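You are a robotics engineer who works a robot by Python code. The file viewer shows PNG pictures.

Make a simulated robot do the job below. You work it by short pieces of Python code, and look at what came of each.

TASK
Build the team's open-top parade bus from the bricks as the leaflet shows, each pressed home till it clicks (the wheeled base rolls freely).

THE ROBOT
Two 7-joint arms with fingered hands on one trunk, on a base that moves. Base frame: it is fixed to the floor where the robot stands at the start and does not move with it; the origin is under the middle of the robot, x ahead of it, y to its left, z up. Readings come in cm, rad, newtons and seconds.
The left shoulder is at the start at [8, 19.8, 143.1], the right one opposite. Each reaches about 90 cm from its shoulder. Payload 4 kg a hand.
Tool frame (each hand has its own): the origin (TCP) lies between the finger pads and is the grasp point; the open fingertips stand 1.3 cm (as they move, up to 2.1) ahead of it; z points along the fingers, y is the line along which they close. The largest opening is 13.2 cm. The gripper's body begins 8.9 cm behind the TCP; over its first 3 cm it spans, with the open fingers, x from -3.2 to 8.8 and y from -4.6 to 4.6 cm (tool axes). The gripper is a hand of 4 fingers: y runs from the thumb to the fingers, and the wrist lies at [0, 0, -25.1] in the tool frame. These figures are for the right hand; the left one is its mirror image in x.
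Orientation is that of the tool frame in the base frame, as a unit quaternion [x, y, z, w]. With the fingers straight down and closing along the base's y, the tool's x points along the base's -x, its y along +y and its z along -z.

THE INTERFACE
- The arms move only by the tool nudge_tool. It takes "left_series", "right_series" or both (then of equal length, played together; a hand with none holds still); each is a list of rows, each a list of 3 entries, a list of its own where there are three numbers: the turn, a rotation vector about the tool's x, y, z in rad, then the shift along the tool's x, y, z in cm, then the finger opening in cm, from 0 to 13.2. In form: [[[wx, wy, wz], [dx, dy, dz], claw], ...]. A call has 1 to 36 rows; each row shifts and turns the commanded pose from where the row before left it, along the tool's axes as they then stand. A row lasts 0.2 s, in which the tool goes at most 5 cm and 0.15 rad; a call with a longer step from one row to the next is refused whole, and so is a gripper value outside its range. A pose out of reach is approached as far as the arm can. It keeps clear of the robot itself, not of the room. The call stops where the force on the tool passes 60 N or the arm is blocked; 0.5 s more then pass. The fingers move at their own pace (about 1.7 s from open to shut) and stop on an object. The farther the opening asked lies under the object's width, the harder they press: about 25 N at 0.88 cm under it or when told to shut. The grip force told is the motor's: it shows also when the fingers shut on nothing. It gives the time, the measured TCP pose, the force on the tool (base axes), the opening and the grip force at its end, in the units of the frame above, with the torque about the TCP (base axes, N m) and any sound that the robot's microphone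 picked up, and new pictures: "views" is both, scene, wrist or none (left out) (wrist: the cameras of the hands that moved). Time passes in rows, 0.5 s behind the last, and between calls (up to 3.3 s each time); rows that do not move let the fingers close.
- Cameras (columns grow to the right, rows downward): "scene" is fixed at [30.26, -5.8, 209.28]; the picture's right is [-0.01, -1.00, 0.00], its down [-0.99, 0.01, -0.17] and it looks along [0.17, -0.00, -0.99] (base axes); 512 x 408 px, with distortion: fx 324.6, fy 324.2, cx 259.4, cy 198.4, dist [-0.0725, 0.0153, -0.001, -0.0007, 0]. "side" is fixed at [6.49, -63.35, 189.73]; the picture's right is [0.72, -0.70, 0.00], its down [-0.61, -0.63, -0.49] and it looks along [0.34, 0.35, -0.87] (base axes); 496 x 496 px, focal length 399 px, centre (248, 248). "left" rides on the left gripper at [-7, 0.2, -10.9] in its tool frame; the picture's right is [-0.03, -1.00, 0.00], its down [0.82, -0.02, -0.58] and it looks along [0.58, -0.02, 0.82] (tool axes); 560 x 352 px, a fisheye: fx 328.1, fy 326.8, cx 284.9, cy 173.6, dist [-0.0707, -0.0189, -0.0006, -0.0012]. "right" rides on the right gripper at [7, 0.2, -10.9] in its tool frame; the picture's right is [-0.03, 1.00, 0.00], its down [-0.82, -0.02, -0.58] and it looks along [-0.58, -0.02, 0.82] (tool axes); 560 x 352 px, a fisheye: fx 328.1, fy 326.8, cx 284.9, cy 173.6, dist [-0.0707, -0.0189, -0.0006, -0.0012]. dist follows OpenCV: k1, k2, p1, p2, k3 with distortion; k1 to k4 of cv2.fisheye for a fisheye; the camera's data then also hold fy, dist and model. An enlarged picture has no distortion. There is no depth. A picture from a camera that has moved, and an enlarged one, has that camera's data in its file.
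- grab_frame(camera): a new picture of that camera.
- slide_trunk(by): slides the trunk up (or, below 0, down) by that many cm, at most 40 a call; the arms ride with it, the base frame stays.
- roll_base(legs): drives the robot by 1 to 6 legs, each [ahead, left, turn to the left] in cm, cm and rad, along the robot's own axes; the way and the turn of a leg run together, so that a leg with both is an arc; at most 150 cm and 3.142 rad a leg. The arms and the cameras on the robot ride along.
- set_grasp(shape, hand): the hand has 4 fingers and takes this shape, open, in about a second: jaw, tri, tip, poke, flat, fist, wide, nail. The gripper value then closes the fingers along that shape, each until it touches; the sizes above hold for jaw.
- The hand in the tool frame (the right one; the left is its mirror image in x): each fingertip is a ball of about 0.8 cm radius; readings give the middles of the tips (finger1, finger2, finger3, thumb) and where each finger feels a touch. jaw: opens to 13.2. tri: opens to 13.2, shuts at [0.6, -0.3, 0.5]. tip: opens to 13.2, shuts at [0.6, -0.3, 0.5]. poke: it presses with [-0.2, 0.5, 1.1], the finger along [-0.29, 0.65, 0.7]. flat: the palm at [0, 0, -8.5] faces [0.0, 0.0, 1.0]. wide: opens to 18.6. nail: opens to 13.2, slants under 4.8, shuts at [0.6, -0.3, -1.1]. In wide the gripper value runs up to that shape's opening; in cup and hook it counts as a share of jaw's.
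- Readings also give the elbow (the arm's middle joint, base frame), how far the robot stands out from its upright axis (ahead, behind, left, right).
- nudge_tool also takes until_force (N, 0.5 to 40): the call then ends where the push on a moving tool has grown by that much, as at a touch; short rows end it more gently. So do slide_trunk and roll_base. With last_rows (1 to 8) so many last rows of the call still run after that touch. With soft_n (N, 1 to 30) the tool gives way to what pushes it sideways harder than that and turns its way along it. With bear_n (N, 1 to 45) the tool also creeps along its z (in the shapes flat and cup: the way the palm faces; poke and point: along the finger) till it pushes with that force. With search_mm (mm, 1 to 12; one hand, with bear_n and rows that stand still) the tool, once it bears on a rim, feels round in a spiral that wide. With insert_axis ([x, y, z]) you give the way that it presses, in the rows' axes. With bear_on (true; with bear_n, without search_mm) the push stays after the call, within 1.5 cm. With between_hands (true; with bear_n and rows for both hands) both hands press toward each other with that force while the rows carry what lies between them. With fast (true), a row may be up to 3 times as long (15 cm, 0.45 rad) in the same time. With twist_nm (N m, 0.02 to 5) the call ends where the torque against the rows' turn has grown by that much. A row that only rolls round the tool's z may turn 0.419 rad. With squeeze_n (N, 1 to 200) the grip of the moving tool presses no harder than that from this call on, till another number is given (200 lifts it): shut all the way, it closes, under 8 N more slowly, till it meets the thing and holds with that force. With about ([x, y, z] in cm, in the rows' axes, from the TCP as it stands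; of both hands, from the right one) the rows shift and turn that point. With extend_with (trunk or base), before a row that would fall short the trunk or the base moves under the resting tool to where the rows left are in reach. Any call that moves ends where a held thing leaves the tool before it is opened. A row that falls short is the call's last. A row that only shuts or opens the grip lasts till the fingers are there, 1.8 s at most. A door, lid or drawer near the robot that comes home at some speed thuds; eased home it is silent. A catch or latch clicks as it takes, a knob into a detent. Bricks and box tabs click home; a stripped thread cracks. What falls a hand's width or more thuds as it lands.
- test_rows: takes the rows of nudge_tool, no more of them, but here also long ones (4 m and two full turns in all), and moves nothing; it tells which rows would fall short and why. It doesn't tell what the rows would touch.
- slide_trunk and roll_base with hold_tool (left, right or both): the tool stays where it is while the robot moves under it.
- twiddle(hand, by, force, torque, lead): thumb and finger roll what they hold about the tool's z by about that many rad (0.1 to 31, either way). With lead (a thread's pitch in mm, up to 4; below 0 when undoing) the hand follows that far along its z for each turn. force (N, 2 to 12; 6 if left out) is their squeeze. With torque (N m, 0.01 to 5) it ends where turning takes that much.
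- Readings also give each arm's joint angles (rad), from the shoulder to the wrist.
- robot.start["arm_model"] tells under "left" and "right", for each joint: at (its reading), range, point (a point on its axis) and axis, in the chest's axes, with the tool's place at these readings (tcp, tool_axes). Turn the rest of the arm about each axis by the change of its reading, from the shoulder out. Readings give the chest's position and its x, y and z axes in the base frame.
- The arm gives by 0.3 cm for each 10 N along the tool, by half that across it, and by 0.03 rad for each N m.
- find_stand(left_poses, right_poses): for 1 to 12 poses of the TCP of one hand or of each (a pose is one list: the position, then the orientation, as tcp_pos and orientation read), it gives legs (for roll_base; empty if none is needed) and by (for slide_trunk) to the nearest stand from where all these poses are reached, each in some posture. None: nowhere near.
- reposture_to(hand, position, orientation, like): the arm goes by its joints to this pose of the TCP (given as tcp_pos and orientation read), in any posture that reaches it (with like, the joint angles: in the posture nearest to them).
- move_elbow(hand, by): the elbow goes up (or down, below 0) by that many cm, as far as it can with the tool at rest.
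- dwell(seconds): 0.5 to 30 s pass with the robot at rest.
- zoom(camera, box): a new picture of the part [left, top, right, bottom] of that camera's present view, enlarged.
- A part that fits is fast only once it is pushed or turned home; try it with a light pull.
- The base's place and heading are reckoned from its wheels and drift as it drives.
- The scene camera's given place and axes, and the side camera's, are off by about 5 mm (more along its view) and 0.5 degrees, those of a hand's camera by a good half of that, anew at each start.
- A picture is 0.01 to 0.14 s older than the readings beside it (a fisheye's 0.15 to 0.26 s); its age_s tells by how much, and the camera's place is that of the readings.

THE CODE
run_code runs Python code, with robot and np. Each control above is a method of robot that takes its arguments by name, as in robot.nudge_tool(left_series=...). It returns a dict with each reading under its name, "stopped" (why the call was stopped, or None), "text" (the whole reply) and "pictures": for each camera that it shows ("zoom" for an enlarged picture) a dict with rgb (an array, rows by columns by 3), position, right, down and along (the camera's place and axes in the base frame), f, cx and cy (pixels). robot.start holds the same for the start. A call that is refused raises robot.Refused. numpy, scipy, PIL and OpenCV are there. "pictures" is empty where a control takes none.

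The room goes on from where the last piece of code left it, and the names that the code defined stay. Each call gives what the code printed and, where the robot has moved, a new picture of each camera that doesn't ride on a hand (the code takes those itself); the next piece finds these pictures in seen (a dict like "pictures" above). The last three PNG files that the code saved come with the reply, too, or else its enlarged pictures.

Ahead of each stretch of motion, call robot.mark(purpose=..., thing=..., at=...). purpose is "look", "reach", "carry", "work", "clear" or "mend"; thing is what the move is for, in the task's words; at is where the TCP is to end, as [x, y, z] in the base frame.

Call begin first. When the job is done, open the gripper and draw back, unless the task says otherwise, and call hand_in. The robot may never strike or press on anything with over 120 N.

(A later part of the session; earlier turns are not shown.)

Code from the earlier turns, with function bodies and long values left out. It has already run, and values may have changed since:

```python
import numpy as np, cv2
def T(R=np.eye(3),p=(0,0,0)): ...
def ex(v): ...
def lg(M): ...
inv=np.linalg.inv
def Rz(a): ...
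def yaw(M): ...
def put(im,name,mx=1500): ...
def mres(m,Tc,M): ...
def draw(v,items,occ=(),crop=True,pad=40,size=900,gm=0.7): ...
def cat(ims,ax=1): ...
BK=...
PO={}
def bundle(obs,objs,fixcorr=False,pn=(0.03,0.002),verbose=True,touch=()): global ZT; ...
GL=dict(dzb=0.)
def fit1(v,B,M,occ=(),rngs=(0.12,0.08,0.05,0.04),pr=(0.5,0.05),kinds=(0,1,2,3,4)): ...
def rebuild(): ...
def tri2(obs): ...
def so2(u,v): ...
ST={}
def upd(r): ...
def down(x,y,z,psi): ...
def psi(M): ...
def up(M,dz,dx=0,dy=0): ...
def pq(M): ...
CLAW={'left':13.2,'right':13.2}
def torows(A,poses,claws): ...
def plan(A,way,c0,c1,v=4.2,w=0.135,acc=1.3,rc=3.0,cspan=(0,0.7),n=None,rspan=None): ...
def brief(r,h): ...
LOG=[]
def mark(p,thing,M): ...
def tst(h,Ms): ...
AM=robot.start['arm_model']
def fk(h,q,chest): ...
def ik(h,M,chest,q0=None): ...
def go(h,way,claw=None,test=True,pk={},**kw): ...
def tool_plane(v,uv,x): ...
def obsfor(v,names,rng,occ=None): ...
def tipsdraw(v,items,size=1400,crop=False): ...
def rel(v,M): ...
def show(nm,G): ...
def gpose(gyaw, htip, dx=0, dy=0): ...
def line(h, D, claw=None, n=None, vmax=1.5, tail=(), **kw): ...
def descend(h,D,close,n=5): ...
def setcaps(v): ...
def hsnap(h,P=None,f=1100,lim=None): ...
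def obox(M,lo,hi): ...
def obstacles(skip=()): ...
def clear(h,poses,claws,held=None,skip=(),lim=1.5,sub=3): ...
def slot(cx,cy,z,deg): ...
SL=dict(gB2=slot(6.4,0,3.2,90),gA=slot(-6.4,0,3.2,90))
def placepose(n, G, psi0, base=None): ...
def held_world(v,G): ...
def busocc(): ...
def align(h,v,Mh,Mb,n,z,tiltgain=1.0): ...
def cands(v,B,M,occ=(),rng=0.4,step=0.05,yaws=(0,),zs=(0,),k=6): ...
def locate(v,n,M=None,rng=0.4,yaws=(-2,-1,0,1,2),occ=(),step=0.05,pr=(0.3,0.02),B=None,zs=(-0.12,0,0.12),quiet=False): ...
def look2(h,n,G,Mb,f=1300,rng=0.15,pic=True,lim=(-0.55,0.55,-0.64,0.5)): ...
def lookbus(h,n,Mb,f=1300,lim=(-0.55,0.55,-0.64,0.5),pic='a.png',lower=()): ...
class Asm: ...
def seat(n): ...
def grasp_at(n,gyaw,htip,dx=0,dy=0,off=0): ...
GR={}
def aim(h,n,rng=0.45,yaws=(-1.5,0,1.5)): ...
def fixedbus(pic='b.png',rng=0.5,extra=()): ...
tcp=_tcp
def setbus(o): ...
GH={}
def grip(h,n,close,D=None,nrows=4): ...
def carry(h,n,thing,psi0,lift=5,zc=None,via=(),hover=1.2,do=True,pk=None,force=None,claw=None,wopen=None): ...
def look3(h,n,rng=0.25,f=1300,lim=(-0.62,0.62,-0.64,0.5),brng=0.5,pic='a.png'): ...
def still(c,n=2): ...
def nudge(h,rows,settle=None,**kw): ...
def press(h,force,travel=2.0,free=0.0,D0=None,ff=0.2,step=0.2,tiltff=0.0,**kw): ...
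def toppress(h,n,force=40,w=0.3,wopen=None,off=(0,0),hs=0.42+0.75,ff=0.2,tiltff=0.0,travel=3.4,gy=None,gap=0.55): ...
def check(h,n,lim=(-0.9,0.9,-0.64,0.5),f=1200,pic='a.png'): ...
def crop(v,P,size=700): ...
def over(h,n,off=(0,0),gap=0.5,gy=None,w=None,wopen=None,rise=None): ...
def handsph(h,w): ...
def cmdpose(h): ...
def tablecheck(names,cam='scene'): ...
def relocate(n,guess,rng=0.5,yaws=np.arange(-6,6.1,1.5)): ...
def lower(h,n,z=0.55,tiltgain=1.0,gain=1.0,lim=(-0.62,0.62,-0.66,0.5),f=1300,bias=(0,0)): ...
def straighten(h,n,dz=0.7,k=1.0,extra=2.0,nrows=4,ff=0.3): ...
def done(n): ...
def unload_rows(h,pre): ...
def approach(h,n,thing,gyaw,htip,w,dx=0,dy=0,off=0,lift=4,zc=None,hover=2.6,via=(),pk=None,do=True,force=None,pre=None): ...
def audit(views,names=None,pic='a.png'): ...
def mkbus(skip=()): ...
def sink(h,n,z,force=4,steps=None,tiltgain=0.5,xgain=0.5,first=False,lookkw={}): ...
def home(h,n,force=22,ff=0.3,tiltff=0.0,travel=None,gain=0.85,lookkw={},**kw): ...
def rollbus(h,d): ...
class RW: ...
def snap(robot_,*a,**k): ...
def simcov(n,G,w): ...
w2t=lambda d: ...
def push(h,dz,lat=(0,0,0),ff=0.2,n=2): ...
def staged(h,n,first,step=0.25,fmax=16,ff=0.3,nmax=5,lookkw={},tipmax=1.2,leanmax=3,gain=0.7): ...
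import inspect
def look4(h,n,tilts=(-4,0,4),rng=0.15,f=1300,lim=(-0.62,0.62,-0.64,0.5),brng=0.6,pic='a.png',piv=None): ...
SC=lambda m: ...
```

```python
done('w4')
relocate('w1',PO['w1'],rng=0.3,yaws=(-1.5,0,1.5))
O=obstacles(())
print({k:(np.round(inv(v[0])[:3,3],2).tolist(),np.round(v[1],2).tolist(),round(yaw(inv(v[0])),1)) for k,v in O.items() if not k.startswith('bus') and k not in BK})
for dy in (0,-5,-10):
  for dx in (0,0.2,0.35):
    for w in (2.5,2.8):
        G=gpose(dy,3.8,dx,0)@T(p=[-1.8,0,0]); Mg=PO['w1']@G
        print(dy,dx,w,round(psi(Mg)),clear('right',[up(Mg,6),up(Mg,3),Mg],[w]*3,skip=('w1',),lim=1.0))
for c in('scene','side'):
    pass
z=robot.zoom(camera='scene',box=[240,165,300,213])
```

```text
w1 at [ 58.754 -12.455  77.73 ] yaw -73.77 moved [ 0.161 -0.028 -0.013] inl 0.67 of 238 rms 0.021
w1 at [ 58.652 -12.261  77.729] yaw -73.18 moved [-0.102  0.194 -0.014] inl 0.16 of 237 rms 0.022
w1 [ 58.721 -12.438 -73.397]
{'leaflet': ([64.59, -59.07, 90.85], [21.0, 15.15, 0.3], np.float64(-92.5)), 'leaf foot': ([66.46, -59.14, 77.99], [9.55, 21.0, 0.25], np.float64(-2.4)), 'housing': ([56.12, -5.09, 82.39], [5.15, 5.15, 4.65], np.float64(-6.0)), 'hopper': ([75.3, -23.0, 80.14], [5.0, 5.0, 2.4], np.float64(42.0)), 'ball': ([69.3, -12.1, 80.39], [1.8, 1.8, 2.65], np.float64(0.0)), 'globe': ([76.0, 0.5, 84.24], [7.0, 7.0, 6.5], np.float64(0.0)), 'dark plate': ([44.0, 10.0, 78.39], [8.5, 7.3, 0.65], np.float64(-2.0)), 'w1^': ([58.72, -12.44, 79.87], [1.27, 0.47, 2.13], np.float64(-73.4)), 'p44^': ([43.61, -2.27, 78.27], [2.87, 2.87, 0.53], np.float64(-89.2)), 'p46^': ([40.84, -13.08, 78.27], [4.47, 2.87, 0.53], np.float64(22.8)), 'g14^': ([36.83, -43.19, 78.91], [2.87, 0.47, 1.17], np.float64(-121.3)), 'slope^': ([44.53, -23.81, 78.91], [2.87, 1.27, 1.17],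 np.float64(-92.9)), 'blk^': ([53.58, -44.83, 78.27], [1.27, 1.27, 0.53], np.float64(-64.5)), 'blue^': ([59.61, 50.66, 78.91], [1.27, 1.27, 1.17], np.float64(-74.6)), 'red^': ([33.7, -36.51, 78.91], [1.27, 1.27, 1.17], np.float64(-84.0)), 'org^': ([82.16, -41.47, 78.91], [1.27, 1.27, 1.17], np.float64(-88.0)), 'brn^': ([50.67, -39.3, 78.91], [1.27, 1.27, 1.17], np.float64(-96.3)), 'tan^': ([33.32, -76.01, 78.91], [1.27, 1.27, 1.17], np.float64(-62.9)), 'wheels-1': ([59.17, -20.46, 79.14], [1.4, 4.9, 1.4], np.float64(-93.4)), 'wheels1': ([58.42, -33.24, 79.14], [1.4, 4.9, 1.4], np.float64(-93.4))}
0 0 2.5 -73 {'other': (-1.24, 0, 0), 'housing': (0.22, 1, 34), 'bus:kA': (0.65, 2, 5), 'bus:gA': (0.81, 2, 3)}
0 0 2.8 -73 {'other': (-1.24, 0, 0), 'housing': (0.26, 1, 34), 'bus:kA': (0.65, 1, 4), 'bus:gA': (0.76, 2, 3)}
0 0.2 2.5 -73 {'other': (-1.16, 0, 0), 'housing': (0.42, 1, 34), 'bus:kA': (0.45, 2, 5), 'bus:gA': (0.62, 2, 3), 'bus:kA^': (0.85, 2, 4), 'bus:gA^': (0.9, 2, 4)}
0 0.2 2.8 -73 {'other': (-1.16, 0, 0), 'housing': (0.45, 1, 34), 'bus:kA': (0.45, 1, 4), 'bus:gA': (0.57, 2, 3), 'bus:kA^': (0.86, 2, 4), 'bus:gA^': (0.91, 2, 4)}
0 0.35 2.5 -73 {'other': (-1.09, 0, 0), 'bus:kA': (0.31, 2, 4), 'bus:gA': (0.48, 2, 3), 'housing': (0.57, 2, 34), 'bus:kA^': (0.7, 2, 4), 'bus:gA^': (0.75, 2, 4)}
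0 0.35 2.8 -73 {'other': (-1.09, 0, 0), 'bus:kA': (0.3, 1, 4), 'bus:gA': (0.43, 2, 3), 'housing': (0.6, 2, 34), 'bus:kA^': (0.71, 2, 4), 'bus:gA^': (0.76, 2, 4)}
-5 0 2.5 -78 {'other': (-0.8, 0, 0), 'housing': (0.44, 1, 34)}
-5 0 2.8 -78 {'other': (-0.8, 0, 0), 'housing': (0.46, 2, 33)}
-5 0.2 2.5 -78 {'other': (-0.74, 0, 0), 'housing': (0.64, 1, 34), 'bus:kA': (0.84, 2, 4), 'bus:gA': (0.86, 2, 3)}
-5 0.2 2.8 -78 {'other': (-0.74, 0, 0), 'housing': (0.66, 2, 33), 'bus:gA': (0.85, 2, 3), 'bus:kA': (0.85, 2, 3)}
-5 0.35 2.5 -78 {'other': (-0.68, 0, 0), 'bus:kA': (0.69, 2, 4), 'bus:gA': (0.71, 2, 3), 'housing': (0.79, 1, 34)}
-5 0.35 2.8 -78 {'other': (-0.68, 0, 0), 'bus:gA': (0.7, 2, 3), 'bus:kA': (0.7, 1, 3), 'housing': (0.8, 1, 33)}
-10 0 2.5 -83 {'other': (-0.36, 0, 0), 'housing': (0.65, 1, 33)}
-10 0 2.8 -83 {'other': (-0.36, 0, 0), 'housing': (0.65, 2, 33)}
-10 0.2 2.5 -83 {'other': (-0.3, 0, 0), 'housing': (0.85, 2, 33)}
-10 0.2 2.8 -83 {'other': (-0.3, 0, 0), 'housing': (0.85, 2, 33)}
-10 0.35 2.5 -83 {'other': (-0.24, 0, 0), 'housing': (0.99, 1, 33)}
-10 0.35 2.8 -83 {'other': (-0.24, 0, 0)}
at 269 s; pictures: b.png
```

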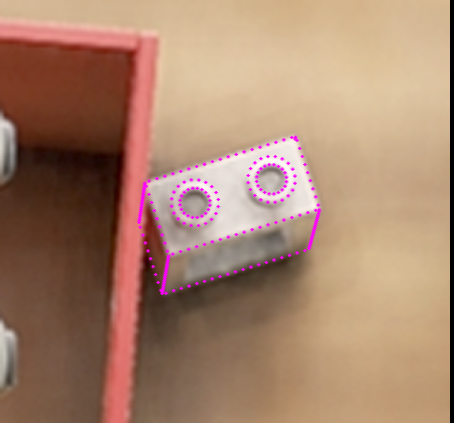

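```python
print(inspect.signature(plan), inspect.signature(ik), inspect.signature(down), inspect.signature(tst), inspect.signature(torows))
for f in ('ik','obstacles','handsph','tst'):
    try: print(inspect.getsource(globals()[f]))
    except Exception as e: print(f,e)
print(ST['chest position'], ST.get('left_joint_angles'), [k for k in ST])
z=robot.zoom(camera='scene',box=[90,140,190,220])
```

```text
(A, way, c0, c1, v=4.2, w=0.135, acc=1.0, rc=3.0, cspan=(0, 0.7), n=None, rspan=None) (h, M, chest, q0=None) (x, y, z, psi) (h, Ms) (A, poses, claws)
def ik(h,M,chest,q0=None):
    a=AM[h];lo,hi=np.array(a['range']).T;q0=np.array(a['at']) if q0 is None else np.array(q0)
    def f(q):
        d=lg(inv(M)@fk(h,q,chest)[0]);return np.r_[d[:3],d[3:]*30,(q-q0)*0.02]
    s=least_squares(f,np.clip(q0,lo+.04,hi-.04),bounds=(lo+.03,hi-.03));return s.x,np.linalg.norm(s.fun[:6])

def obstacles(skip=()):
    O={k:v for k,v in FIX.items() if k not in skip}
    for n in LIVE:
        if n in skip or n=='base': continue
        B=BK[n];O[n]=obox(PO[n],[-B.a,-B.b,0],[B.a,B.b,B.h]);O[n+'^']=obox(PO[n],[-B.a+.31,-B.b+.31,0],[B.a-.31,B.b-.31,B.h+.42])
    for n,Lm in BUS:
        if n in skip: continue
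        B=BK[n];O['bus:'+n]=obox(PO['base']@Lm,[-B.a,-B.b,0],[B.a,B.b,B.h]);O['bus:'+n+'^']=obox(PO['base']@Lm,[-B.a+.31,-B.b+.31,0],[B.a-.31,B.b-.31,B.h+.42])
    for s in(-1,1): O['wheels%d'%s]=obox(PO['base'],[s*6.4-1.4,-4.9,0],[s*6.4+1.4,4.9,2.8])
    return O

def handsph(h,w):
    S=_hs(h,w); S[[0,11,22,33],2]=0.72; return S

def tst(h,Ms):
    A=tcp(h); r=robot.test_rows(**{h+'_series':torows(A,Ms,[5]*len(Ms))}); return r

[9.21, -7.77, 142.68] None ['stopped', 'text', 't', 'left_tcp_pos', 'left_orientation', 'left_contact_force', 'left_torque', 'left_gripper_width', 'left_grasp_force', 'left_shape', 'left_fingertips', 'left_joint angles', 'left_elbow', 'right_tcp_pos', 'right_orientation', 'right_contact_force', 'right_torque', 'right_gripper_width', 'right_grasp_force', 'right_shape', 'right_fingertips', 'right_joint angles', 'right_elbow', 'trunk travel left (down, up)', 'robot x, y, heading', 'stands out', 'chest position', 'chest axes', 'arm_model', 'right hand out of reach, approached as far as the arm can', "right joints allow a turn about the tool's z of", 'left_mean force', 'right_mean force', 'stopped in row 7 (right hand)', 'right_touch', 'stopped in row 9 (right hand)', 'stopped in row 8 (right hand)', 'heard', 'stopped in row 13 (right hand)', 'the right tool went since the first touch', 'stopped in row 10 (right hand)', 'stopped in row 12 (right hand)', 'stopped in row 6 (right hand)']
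at 269 s; pictures: 2194_zoom.png
```

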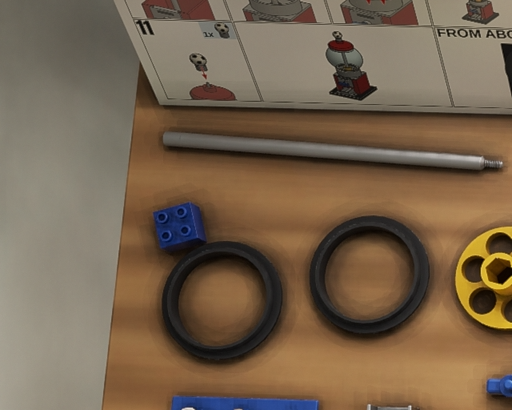

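```python
ch=np.array(ST['chest position']); ql=ST['left_joint angles']; print(ql, ST['trunk travel left (down, up)'])
```

```text
[-0.304, -0.14, 0.719, 1.48, 1.848, 2.857, -2.56] [-83.7, 0.3]
at 269 s; pictures: none, as the robot has not moved
```

```python
print(ST['chest axes'])
def chest(dz=0,dx=0,dy=0):
    R=np.array(ST['chest axes']).T; u,s,vt=np.linalg.svd(R); return T(u@vt,np.array(ST['chest position'])+[dx,dy,dz])
print(fk('left',ql,chest())[0][:3,3], tcp('left')[:3,3])
SL['blue']=slot(-1.6,1.6,9.6,0) if 'blue' not in SL else SL['blue']
print([k for k in SL])
for dz in (0,-5,-10,-15):
    out=[]
    for M in (down(58,48,100+dz,15),down(61.4,51.2,80.1,15),down(62.3,-25.5,89.7,-3.6),down(62.3,-25.5,95,-3.6),down(60.5,-27,89.7,-93.6)):
        q,e=ik('left',M,chest(dz),ql); out.append((round(e,2),np.round(q,1).tolist()))
    print(dz); [print('   ',o) for o in out]
print(np.array(AM['left']['range']))
```

```text
[[1.0, -0.0004, -0.0012], [0.0004, 1.0, 0.0], [0.0012, 0.0, 1.0]]
[53.727  0.586 99.987] [53.86  0.27 99.98]
['gB2', 'gA', 'lA', 'lB', 'kA', 'kB', 'w2', 'w3', 'w4', 'w1', 'blue']
0
    (np.float64(0.0), [0.7, 0.5, 0.3, 0.9, 2.3, 2.3, -2.9])
    (np.float64(4.39), [0.7, 1.0, -0.2, 0.3, 2.8, 1.2, -2.4])
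    (np.float64(0.36), [-0.7, 1.1, -0.2, 0.3, 2.7, 1.5, -1.4])
    (np.float64(0.0), [-0.7, 0.9, 0.0, 0.6, 2.5, 1.9, -1.5])
    (np.float64(0.08), [-0.7, 1.1, -0.2, 0.3, 2.7, 1.5, -2.9])
-5
    (np.float64(0.0), [0.7, 0.5, 0.3, 0.9, 2.3, 2.3, -2.9])
    (np.float64(2.25), [0.7, 1.1, -0.2, 0.3, 2.8, 1.3, -2.4])
    (np.float64(0.0), [-0.7, 0.9, 0.0, 0.6, 2.6, 1.9, -1.5])
    (np.float64(0.0), [-0.7, 0.8, 0.1, 0.8, 2.4, 2.1, -1.7])
    (np.float64(0.0), [-0.7, 0.8, 0.4, 0.1, 2.6, 1.7, -3.0])
-10
    (np.float64(0.0), [0.7, 0.5, 0.3, 0.9, 2.3, 2.3, -2.9])
    (np.float64(0.41), [0.7, 1.1, -0.2, 0.3, 2.7, 1.5, -2.5])
    (np.float64(0.0), [-0.7, 0.8, 0.1, 0.7, 2.4, 2.1, -1.7])
    (np.float64(0.0), [-0.7, 0.8, 0.2, 0.8, 2.3, 2.3, -1.8])
    (np.float64(1.19), [-0.7, 0.8, 0.6, 0.1, 2.6, 1.8, -3.0])
-15
    (np.float64(0.0), [0.7, 0.5, 0.3, 0.9, 2.3, 2.3, -2.9])
    (np.float64(0.0), [0.7, 0.9, 0.0, 0.6, 2.6, 1.8, -2.6])
    (np.float64(0.0), [-0.7, 0.8, 0.2, 0.8, 2.3, 2.3, -1.8])
    (np.float64(0.0), [-0.7, 0.9, 0.2, 0.9, 2.1, 2.6, -2.0])
    (np.float64(2.81), [-0.8, 0.7, 0.8, 0.1, 2.5, 1.9, -3.0])
[[-1.867  1.867]
 [-1.152  2.164]
 [-0.454  1.658]
 [ 0.035  2.566]
 [-2.862  2.862]
 [-2.862  2.862]
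 [-3.002  3.002]]
at 269 s; pictures: none, as the robot has not moved
```

```python
def nudge2(rl,rr,settle=2,**kw):
    n=max(len(rl),len(rr))+settle; assert n<=36
    rl=rl+still(rl[-1][2],n-len(rl)); rr=rr+still(rr[-1][2],n-len(rr))
    r=upd(robot.nudge_tool(left_series=rl,right_series=rr,**kw)); CLAW['left']=rl[-1][2]; CLAW['right']=rr[-1][2]; LOG.append(r['text']); brief(r,'right'); brief(r,'left'); return r
h='right'; n='w1'; w=2.5
GR[n]=gpose(-7,3.8,0.05,0)@T(p=[-1.8,0,0]); Mg=PO[n]@GR[n]; A=tcp(h); hov=up(Mg,2.6)
plan.force=None
ps,cl=plan(A,[up(A,4.5),[hov[0,3],hov[1,3]-0.1,91.5],hov],w,w,v=3.0,rc=1.8)
print(len(ps),'psi',psi(Mg)); print(np.array([p[:3,3] for p in ps]).round(1))
print(clear(h,ps,cl,lim=1.2)); print(clear(h,[hov,Mg],[w,w],skip=(n,),lim=1.0))
AL=tcp('left'); pl,cll=plan(AL,[down(58,48,104,15)],CLAW['left'],5.0)
print(len(pl)); rl=torows(AL,pl,cll); rr=torows(A,ps,cl)
k=max(len(rl),len(rr))
print(robot.test_rows(left_series=rl+still(5.0,k-len(rl)),right_series=rr+still(w,k-len(rr)))['text'][:300])
print([round(float(np.linalg.norm(ps[min(i,len(ps)-1)][:2,3]-pl[min(i,len(pl)-1)][:2,3])),1) for i in range(k)])
```

```text
11 psi -80.3965488201273
[[ 56.4 -28.2  87.3]
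 [ 56.4 -28.2  88.7]
 [ 56.5 -27.5  90.9]
 [ 57.1 -24.7  91.4]
 [ 57.6 -21.8  91.4]
 [ 58.2 -18.9  91.4]
 [ 58.7 -16.1  91.1]
 [ 59.  -14.4  88.9]
 [ 59.  -14.3  86.5]
 [ 59.  -14.3  85.1]
 [ 59.  -14.3  84.6]]
{'other': (-0.69, 7, 0), 'bus:w3^': (0.34, 0, 14), 'bus:w4': (0.39, 0, 0), 'bus:w3': (0.47, 0, 13), 'housing': (0.58, 10, 34), 'bus:w4^': (0.7, 1, 0), 'bus:w2': (0.93, 0, 35), 'bus:w2^': (1.05, 0, 36), 'bus:kA': (1.12, 9, 3)}
{'housing': (0.58, 0, 34), 'other': (0.88, 0, 0)}
16
every row is in reach
left fingertips at the last pose, as now bent (base frame): [[57.8, 55.8, 103.6], [54.3, 54.8, 103.6], [58.1, 40.5, 103.6], [61.6, 41.5, 103.6]]
right fingertips at the last pose, as now bent (base frame): [[59.2, -12.4, 84.2], [60.7, -15.8, 83.9], [58.1, -16.2, 84.0], [58.0, -
[29.0, 30.4, 32.1, 32.6, 33.8, 35.0, 36.3, 38.7, 42.6, 46.6, 50.7, 54.7, 58.0, 60.4, 61.8, 62.3]
at 269 s; pictures: scene, side
```

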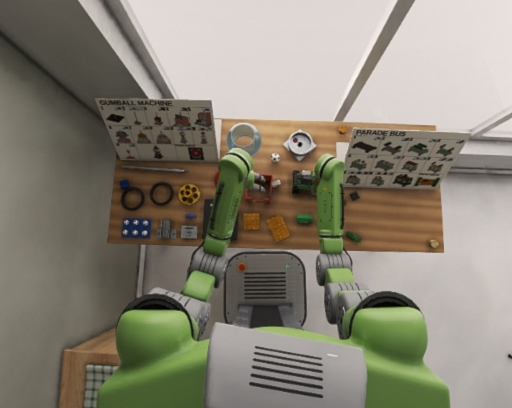

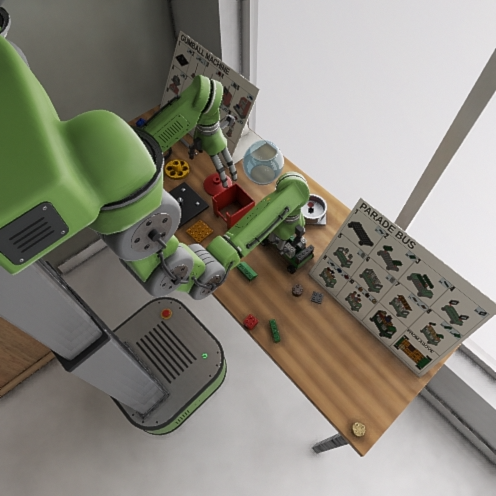

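```python
mark('clear','white window',A); r=nudge(h,unload_rows(h,w),settle=0); assert not r['stopped']
A=tcp(h); hov=T(p=[0,-0.22,0])@up(Mg,2.6)
ps,cl=plan(A,[up(A,5),[hov[0,3],hov[1,3]-0.1,92],hov],w,w,v=2.4,rc=1.8)
print(len(ps),clear(h,ps,cl,lim=1.0))
rr=torows(A,ps,cl); GL['thing']='white window'; mark('reach','white window',Mg)
r=nudge2(rl,rr); print(r['stopped'])
D=aim('right','w1')
```

```text
t 270.5 right [ 56.39 -28.18  86.79] psi -93.33 tilt [-0.35 -0.8 ] F [0.4, -0.4, 0.8] Tq [0.02, 0.01, 0.0] w 2.41 g 0.0  
    right joints allow a turn about the tool's z of: [0.524, -5.585]
13 {'other': (-0.75, 9, 0), 'bus:w3^': (0.26, 0, 14), 'bus:w4': (0.39, 0, 0), 'bus:w3': (0.4, 0, 13), 'bus:w4^': (0.7, 1, 0), 'housing': (0.78, 12, 34), 'bus:kA': (0.9, 11, 3), 'bus:w2': (0.9, 0, 35)}
t 275.2 right [ 59.28 -14.44  84.77] psi -80.51 tilt [0.16 0.01] F [0.2, -0.2, 0.4] Tq [0.02, -0.02, -0.02] w 2.39 g 0.0  
    left_mean force: [-0.17, 0.07, -0.03] | right_mean force: [-0.17, 0.0, 0.16] | left joints allow a turn about the tool's z of: [0.175, -6.109] | right joints allow a turn about the tool's z of: [0.349, -5.585]
t 275.2 left [ 58.01  48.26 103.95] psi 14.93 tilt [-0.11 -0.01] F [-0.3, -1.0, 0.9] Tq [0.06, -0.04, 0.01] w 4.93 g 0.1  
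    left_mean force: [-0.17, 0.07, -0.03] | right_mean force: [-0.17, 0.0, 0.16] | left joints allow a turn about the tool's z of: [0.175, -6.109] | right joints allow a turn about the tool's z of: [0.349, -5.585]
None
w1 at [ 58.475 -12.17   77.832] yaw -72.76 moved [-0.245  0.268  0.088] inl 0.33 of 239 rms 0.007
brick [ 2.206 -0.139  7.01 ] yaw 7.82 tilt [0.08 0.76]
to go [ 0.299 -0.104  2.735  0.     0.013 -0.014]
at 275 s; pictures: scene, side, a.png
```

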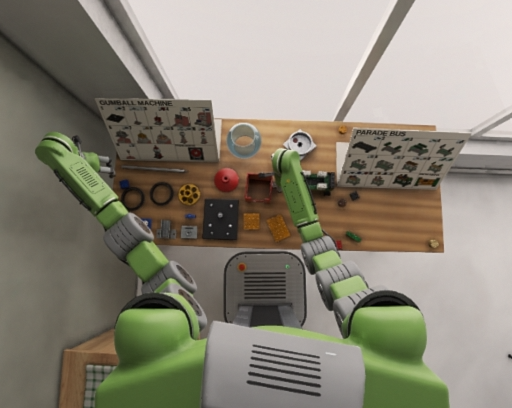

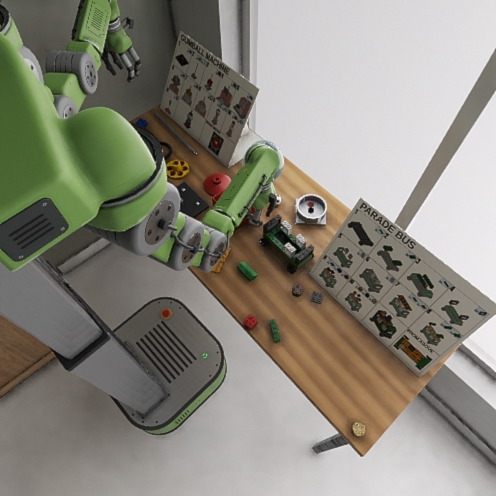

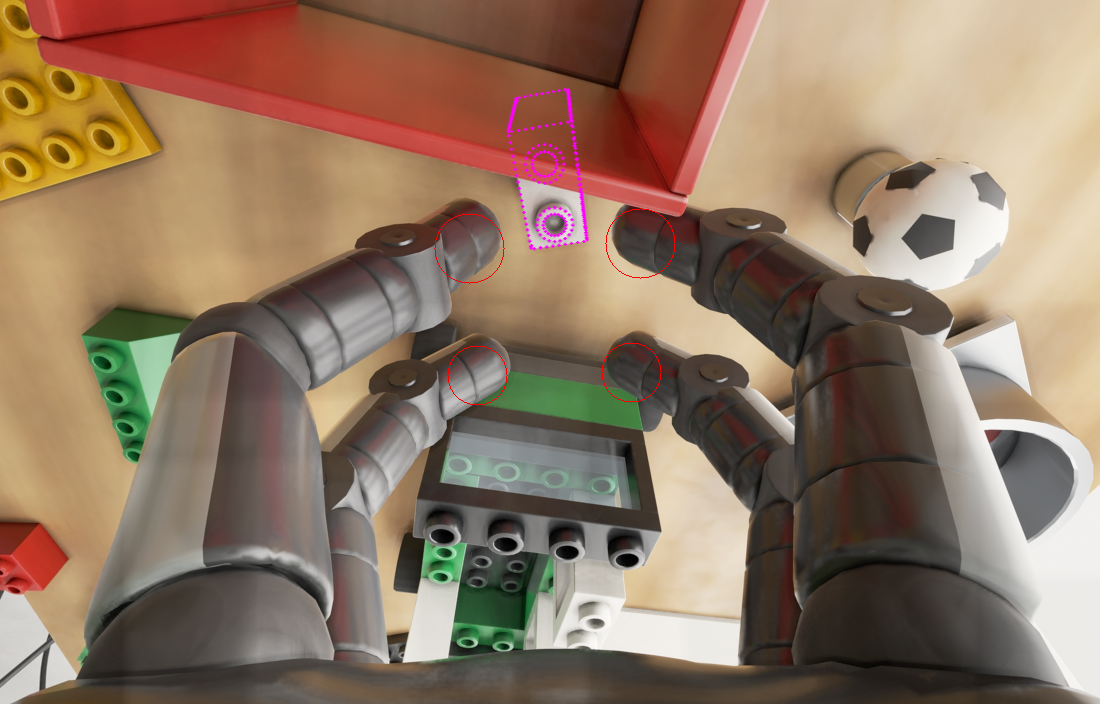

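```python
D=ex(np.r_[0.26,-0.09,2.66,0,0,0])
r=descend('right',D,0.5,n=4); print(r['right_fingertips'])
v=hsnap('right',f=1300,lim=(-0.62,0.62,-0.64,0.5))
put(draw(v,[(BK['w1'],held_world(v,inv(GR['w1'])))],crop=False,size=900),'a.png')
```

```text
t 277.6 right [ 58.93 -14.13  82.14] psi -80.51 tilt [ 0.25 -0.06] F [0.6, 0.8, -0.4] Tq [0.0, -0.01, -0.02] w 1.15 g 18.9  
    left_mean force: [-0.23, -0.04, -0.07] | right_mean force: [-0.06, -0.09, -0.14] | right_touch: [[1.78, 0.82, 0.45], -, -, [1.91, -0.64, 0.38]] | right joints allow a turn about the tool's z of: [0.175, -5.585]
[[1.75, 1.3, 0.35], [-1.74, 0.47, 0.09], [-1.82, -0.5, 0.09], [1.78, -1.21, 0.47]]
at 278 s; pictures: scene, side, a.png
```

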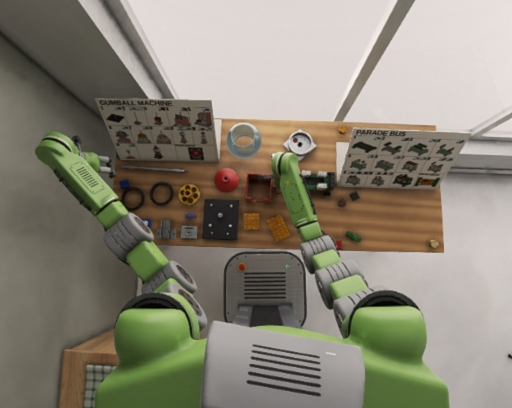

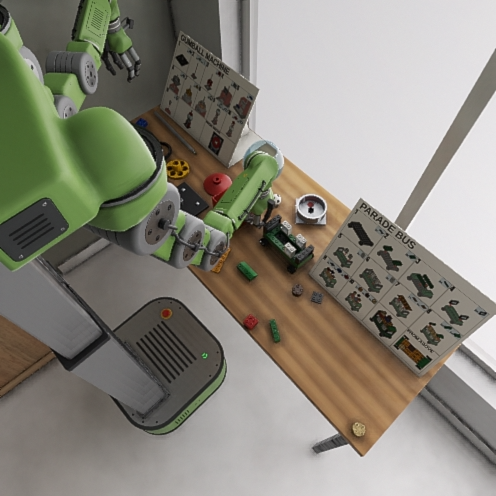

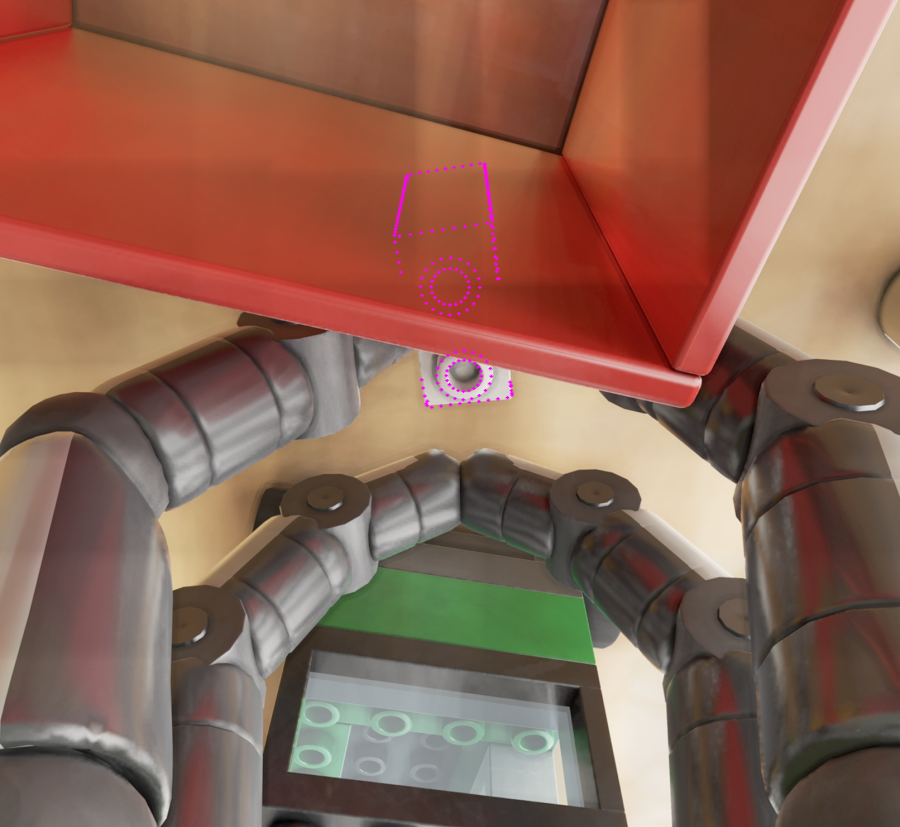

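```python
n='w1'; GH[n]=T(p=[1.8,0.02,4.28])@T(Rz(np.radians(0)))@inv(gpose(-5,0,0,0)@T(p=[0,0,0.5]))
show('G',GH[n]); show('exp',inv(GR[n]))
o=fixedbus(); setbus(o)
def carry2(h,n,thing,psi0,way,hover=1.2,do=True,pk=None,look=True):
    G=GH[n]; tg=placepose(n,G,psi0); A=tcp(h); hov=up(tg,hover); c=CLAW[h]
    wy=way(A,hov); plan.force=None
    ps,cl=plan(A,wy,c,c,**(pk or {})); w=GL.get('w',c+0.9)
    print('rows',len(ps),'psi',round(psi(tg)),'way',clear(h,ps,[w]*len(ps),held=(BK[n],G),skip=(n,),lim=1.0)); print('at seat',clear(h,[hov,tg],[w,w+0.8],skip=(n,),lim=1.0))
    rows=torows(A,ps,cl); t=robot.test_rows(**{h+'_series':rows})['text']
    if not t.startswith('every row'): print(t); return
    if not do: print(np.array([np.r_[p[:3,3],psi(p)] for p in ps]).round(1)); return
    mark('carry',thing,tg); r=nudge(h,rows); print(r[h+'_fingertips'],r['stopped']); return r
way=lambda A,hov:[T(p=[0,-0.3,2])@A,T(p=[0,-0.45,11])@A,[hov[0,3],hov[1,3],93],hov]
carry2('right','w1','white window',-93,way,hover=1.3,do=False,pk=dict(v=2.8,rc=2.0,rspan=(0.4,0.8)))
```

```text
G [1.8  0.02 4.28] yaw 5.00 tilt [0. 0.]
exp [ 1.85  -0.006  4.3  ] yaw 7.00 tilt [0. 0.]
bus at [ 58.967 -27.052  77.682] yaw -93.47 moved [ 0.171 -0.206 -0.061] inl 0.53 of 2919 rms 0.021
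bus at [ 58.965 -27.017  77.743] yaw -93.55 moved [ 0.169 -0.171 -0.001] inl 0.68 of 2734 rms 0.019
bus [ 58.951 -27.033 -93.607   0.021]
rows 12 psi -99 way {'housing': (0.12, 0, 59), 'bus:w4': (0.73, 11, 11), 'bus:w4^': (0.79, 11, 11), 'bus:lB^': (0.93, 11, 60), 'bus:gA^': (0.95, 11, 58)}
at seat {'bus:w4': (0.36, 1, 11), 'bus:w2^': (0.62, 1, 36), 'bus:w2': (0.7, 1, 36), 'bus:w4^': (0.76, 1, 11)}
[[ 58.9 -14.2  82.6 -80.5]
 [ 58.9 -14.4  83.9 -80.5]
 [ 58.9 -14.5  86.2 -80.5]
 [ 58.9 -14.5  88.9 -80.5]
 [ 58.8 -15.   91.4 -80.5]
 [ 58.4 -17.1  92.9 -83.3]
 [ 57.8 -19.7  93.1 -90.3]
 [ 57.2 -22.3  93.  -97. ]
 [ 56.6 -24.7  92.3 -98.6]
 [ 56.5 -25.5  90.2 -98.6]
 [ 56.5 -25.5  88.9 -98.6]
 [ 56.5 -25.5  88.4 -98.6]]
at 278 s; pictures: scene, side, b.png
```

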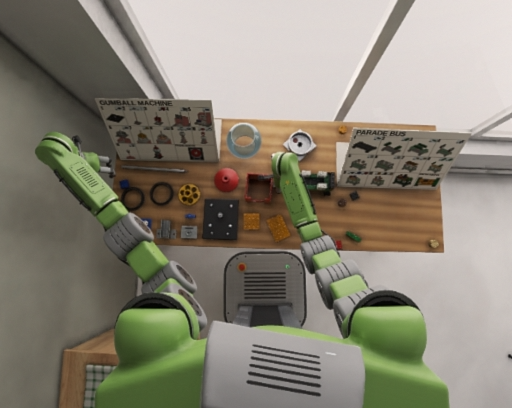

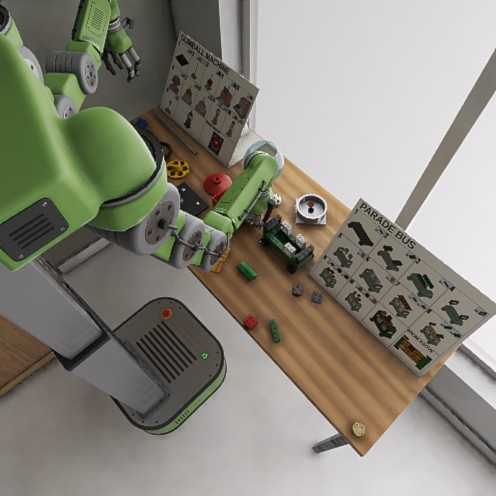

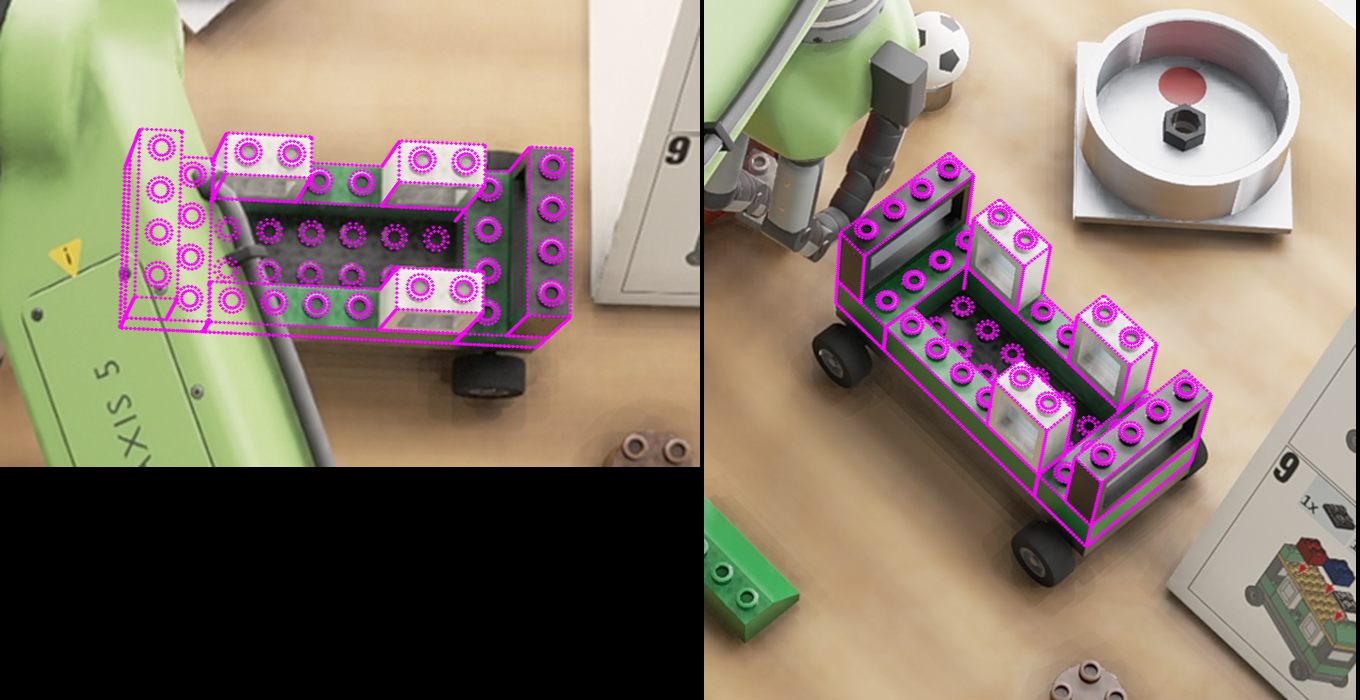

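```python
r=carry2('right','w1','white window',-93,way,hover=1.4,pk=dict(v=2.8,rc=2.0,rspan=(0.4,0.8)))
v=hsnap('right',f=1300,lim=(-0.62,0.62,-0.64,0.5))
M,m=locate(v,'w1',held_world(v,GH['w1']),rng=0.4,yaws=(-6,-4,-2,0,2,4),pr=(0.3,0.1)); GH['w1']=rel(v,M)
_=look4('right','w1',tilts=(-3,0,3))
```

```text
rows 12 psi -99 way {'housing': (0.12, 0, 59), 'bus:w4': (0.8, 11, 11), 'bus:w4^': (0.83, 11, 11)}
at seat {'bus:w4': (0.36, 1, 11), 'bus:w2^': (0.62, 1, 36), 'bus:w2': (0.7, 1, 36), 'bus:w4^': (0.76, 1, 11)}
t 280.6 right [ 56.58 -25.55  88.49] psi -98.76 tilt [0.01 0.16] F [0.0, 0.5, 0.4] Tq [0.0, 0.01, 0.05] w 1.15 g 19.1  
    left_mean force: [0.26, 0.05, 0.17] | right_mean force: [-0.28, 0.1, -0.47] | right_touch: [[1.75, 0.76, 0.41], -, -, [1.9, -0.73, 0.42]] | right joints allow a turn about the tool's z of: [0.349, -5.585]
[[1.75, 1.3, 0.35], [-1.74, 0.47, 0.09], [-1.82, -0.5, 0.09], [1.78, -1.21, 0.47]] None
w1 at [ 56.802 -23.667  84.375] yaw -95.75 moved [0.071 0.114 0.108] inl 0.74 of 183 rms 0.006
w1 score 0.73
bus at [ 58.947 -26.846  77.94 ] yaw -93.55 moved [-0.004  0.188  0.196] inl 0.58 of 1137 rms 0.010
held [1.924 0.073 4.172] yaw 2.86 tilt [ 0.22 -0.15]
>>> in slot frame [0.163 0.073 1.321] [ 0.24 -0.   -2.19]  bus tilt [ 0.09 -0.03]
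at 281 s; pictures: scene, side, a.png
```

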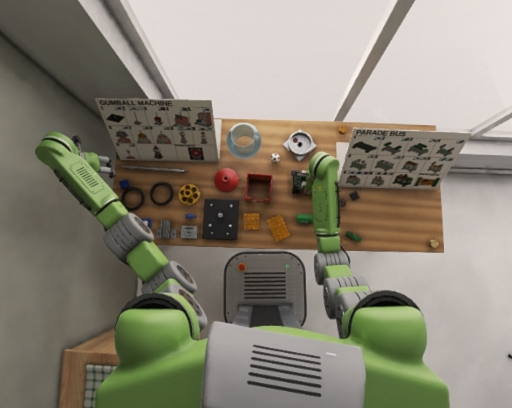

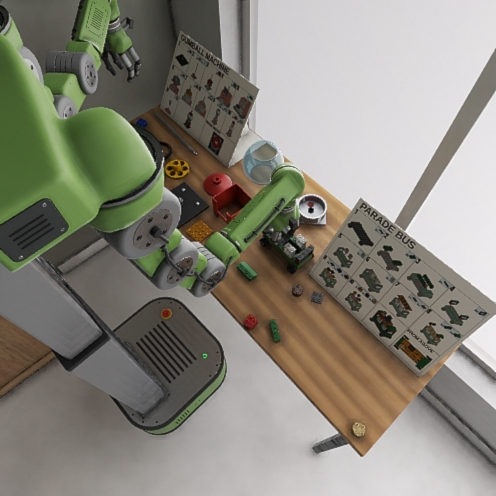

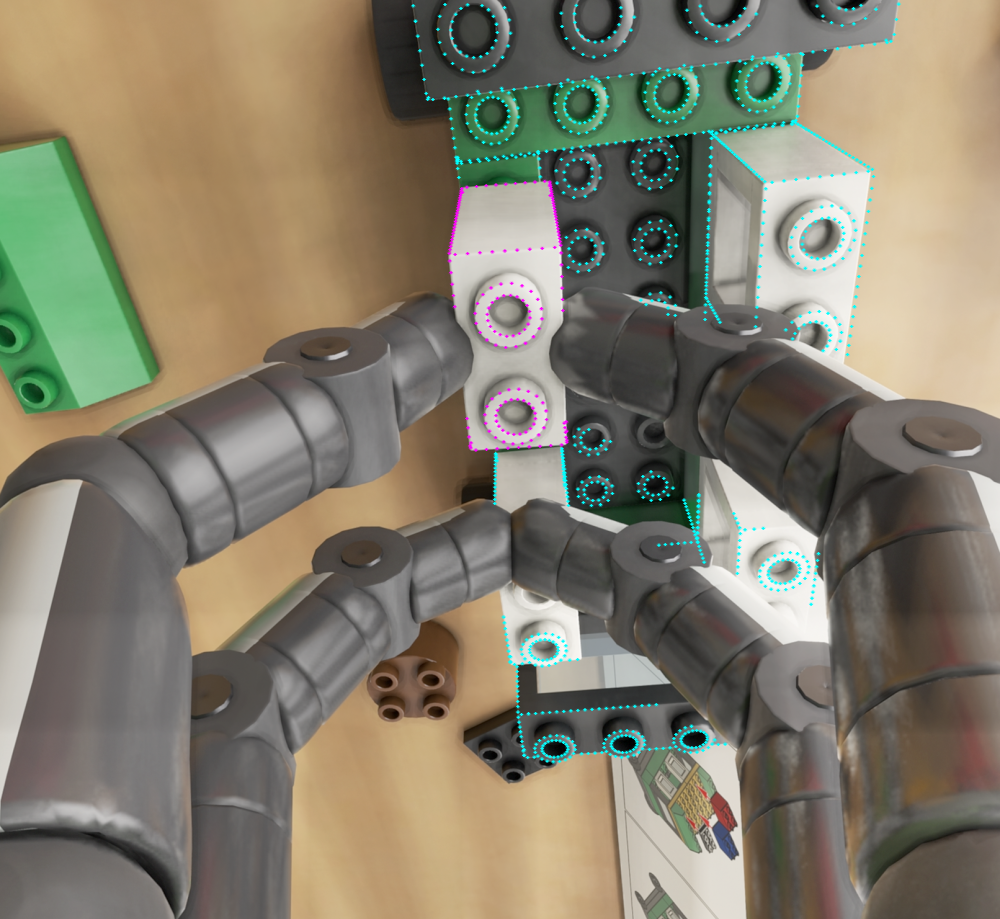

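```python
_=lower('right','w1',z=0.52,gain=0.9,tiltgain=0.5)
```

```text
move [ 0.138 -0.003  0.801  0.002 -0.    -0.034]
t 281.7 right [ 56.64 -25.32  87.62] psi -96.97 tilt [0.11 0.4 ] F [0.1, -0.7, 0.5] Tq [-0.01, 0.03, 0.01] w 1.15 g 19.0  
    left_mean force: [-0.08, -0.19, 0.02] | right_mean force: [0.11, 0.19, 0.08] | right_touch: [[1.88, 0.74, 0.39], -, -, [1.84, -0.76, 0.34]] | right joints allow a turn about the tool's z of: [0.349, -5.585]
w1 at [ 56.577 -23.387  83.547] yaw -94.02 moved [-0.001 -0.002 -0.   ] inl 0.74 of 183 rms 0.006
bus at [ 58.79  -26.787  77.794] yaw -93.56 moved [-0.16   0.246  0.051] inl 0.60 of 1215 rms 0.010
held [1.922 0.073 4.172] yaw 2.83 tilt [ 0.19 -0.16]
>>> in slot frame [-0.058 -0.027  0.628] [ 0.14  0.29 -0.46]  bus tilt [-0.07  0.02]
at 282 s; pictures: scene, side, a.png
```

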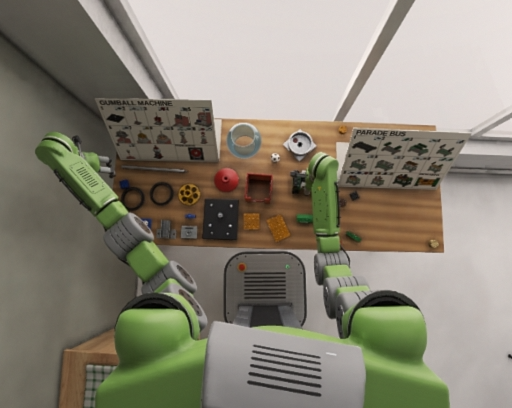

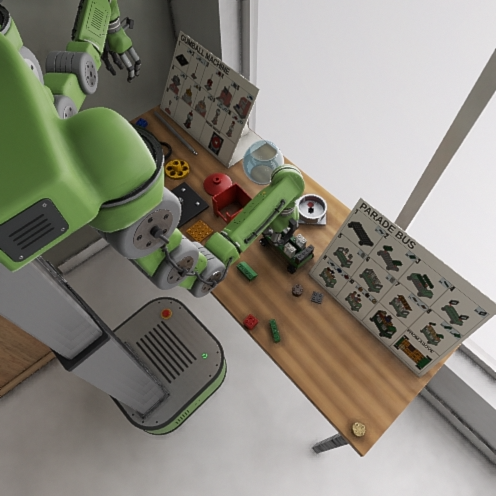

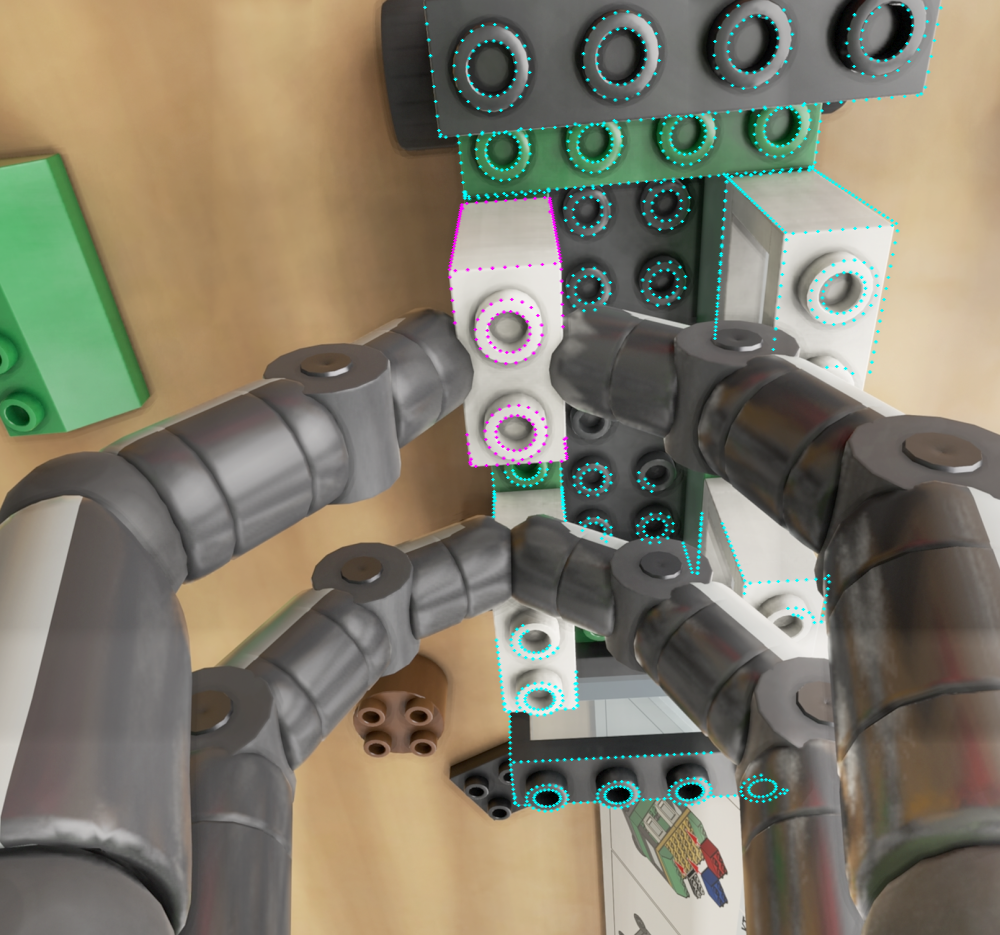

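```python
v,Mh,Mb=look3('right','w1',rng=0.1)
for k in ('w2','w3','kA','w4'):
    M,m=locate(v,k,Mb@SL[k],occ=[(BK['w1'],Mh)],rng=0.15,yaws=(0,),pr=(0.3,0.1)); E=lg(inv(Mb@SL[k])@M); print(k,E[:3],np.degrees(E[3:]).round(2))
```

```text
w1 at [ 56.577 -23.385  83.551] yaw -94.01 moved [-0.     0.003  0.004] inl 0.75 of 183 rms 0.006
bus at [ 58.789 -26.786  77.795] yaw -93.56 moved [-0.162  0.247  0.051] inl 0.59 of 1198 rms 0.010
held [1.925 0.072 4.168] yaw 2.83 tilt [ 0.2  -0.16]
>>> in slot frame [-0.06  -0.027  0.631] [ 0.15  0.29 -0.45]  bus tilt [-0.08  0.02]
w2 at [ 61.421 -23.78   82.783] yaw -93.76 moved [ 0.031 -0.036 -0.13 ] inl 0.71 of 155 rms 0.006
w2 [ 0.034  0.034 -0.13 ] [ 0.48  0.07 -0.19]
w3 at [ 60.999 -30.159  82.873] yaw -94.24 moved [ 0.007 -0.028 -0.038] inl 0.55 of 51 rms 0.006
w3 [ 0.027  0.009 -0.038] [ 0.61  0.1  -0.68]
kA at [ 59.156 -19.617  82.947] yaw -3.51 moved [-0.086 -0.014  0.03 ] inl 0.77 of 187 rms 0.008
kA [-0.085 -0.02   0.03 ] [-0.38  1.13  0.05]
w4 at [ 56.195 -29.872  82.894] yaw -93.65 moved [-0.006 -0.039 -0.023] inl 0.73 of 129 rms 0.007
w4 [ 0.039 -0.004 -0.023] [-0.09 -0.17 -0.09]
at 282 s; pictures: a.png
```

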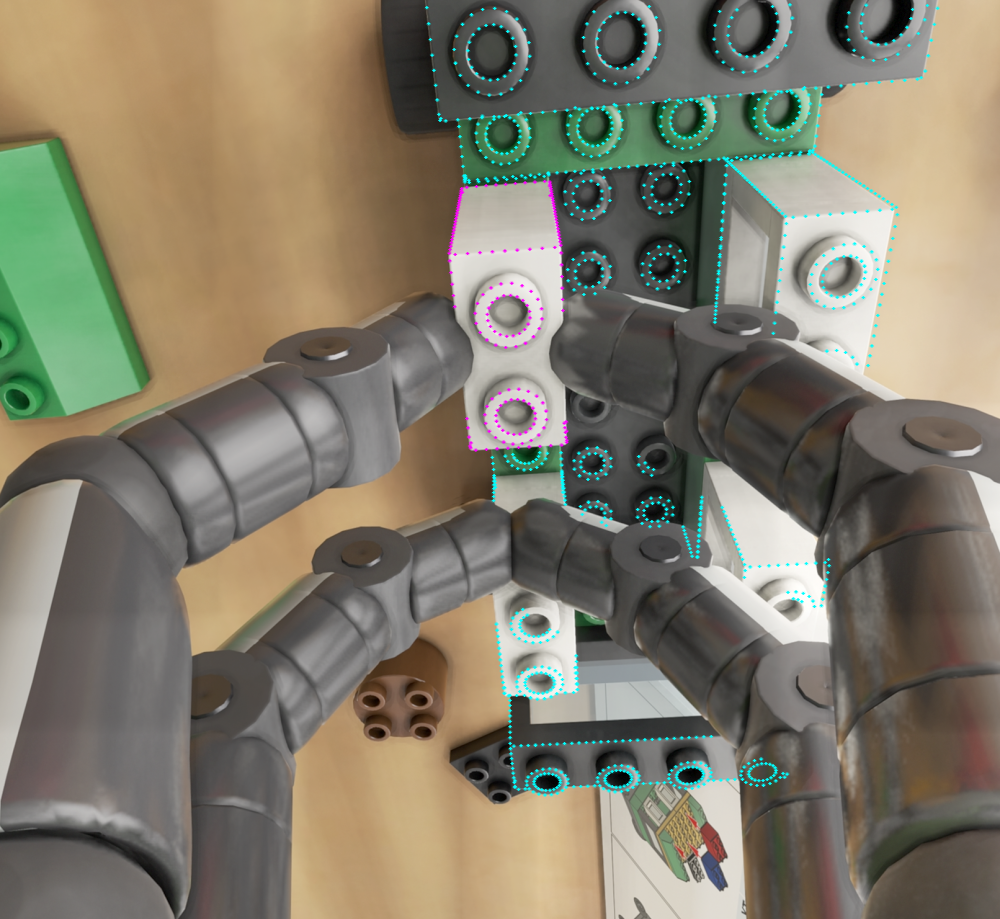

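```python
staged('right','w1',GL['E'][2]+0.45,step=0.2,fmax=9,nmax=1,ff=0.15,gain=0.8)
```

```text
t 283.4 right [ 56.6  -25.47  86.89] psi -96.97 tilt [-0.11  0.82] F [-0.6, -0.1, 7.3] Tq [0.12, 0.01, -0.07] w 1.2 g 20.1  
    left_mean force: [0.27, -0.36, 0.37] | right_mean force: [0.61, -0.06, 7.58] | right_touch: [[1.77, 0.68, 0.32], -, -, [1.92, -0.69, 0.4]] | right joints allow a turn about the tool's z of: [0.349, -5.585] | heard: click
w1 at [ 56.663 -23.517  82.935] yaw -93.61 moved [-0.034 -0.041  0.11 ] inl 0.75 of 181 rms 0.006
bus at [ 58.858 -26.829  77.839] yaw -93.43 moved [-0.093  0.204  0.095] inl 0.58 of 1196 rms 0.010
held [1.881 0.043 4.057] yaw 3.15 tilt [-0.37 -0.8 ]
>>> in slot frame [ 0.016  0.005 -0.032] [-0.14 -0.15 -0.18]  bus tilt [-0.06  0.1 ]
CLICK
at 283 s; pictures: scene, side, a.png
```

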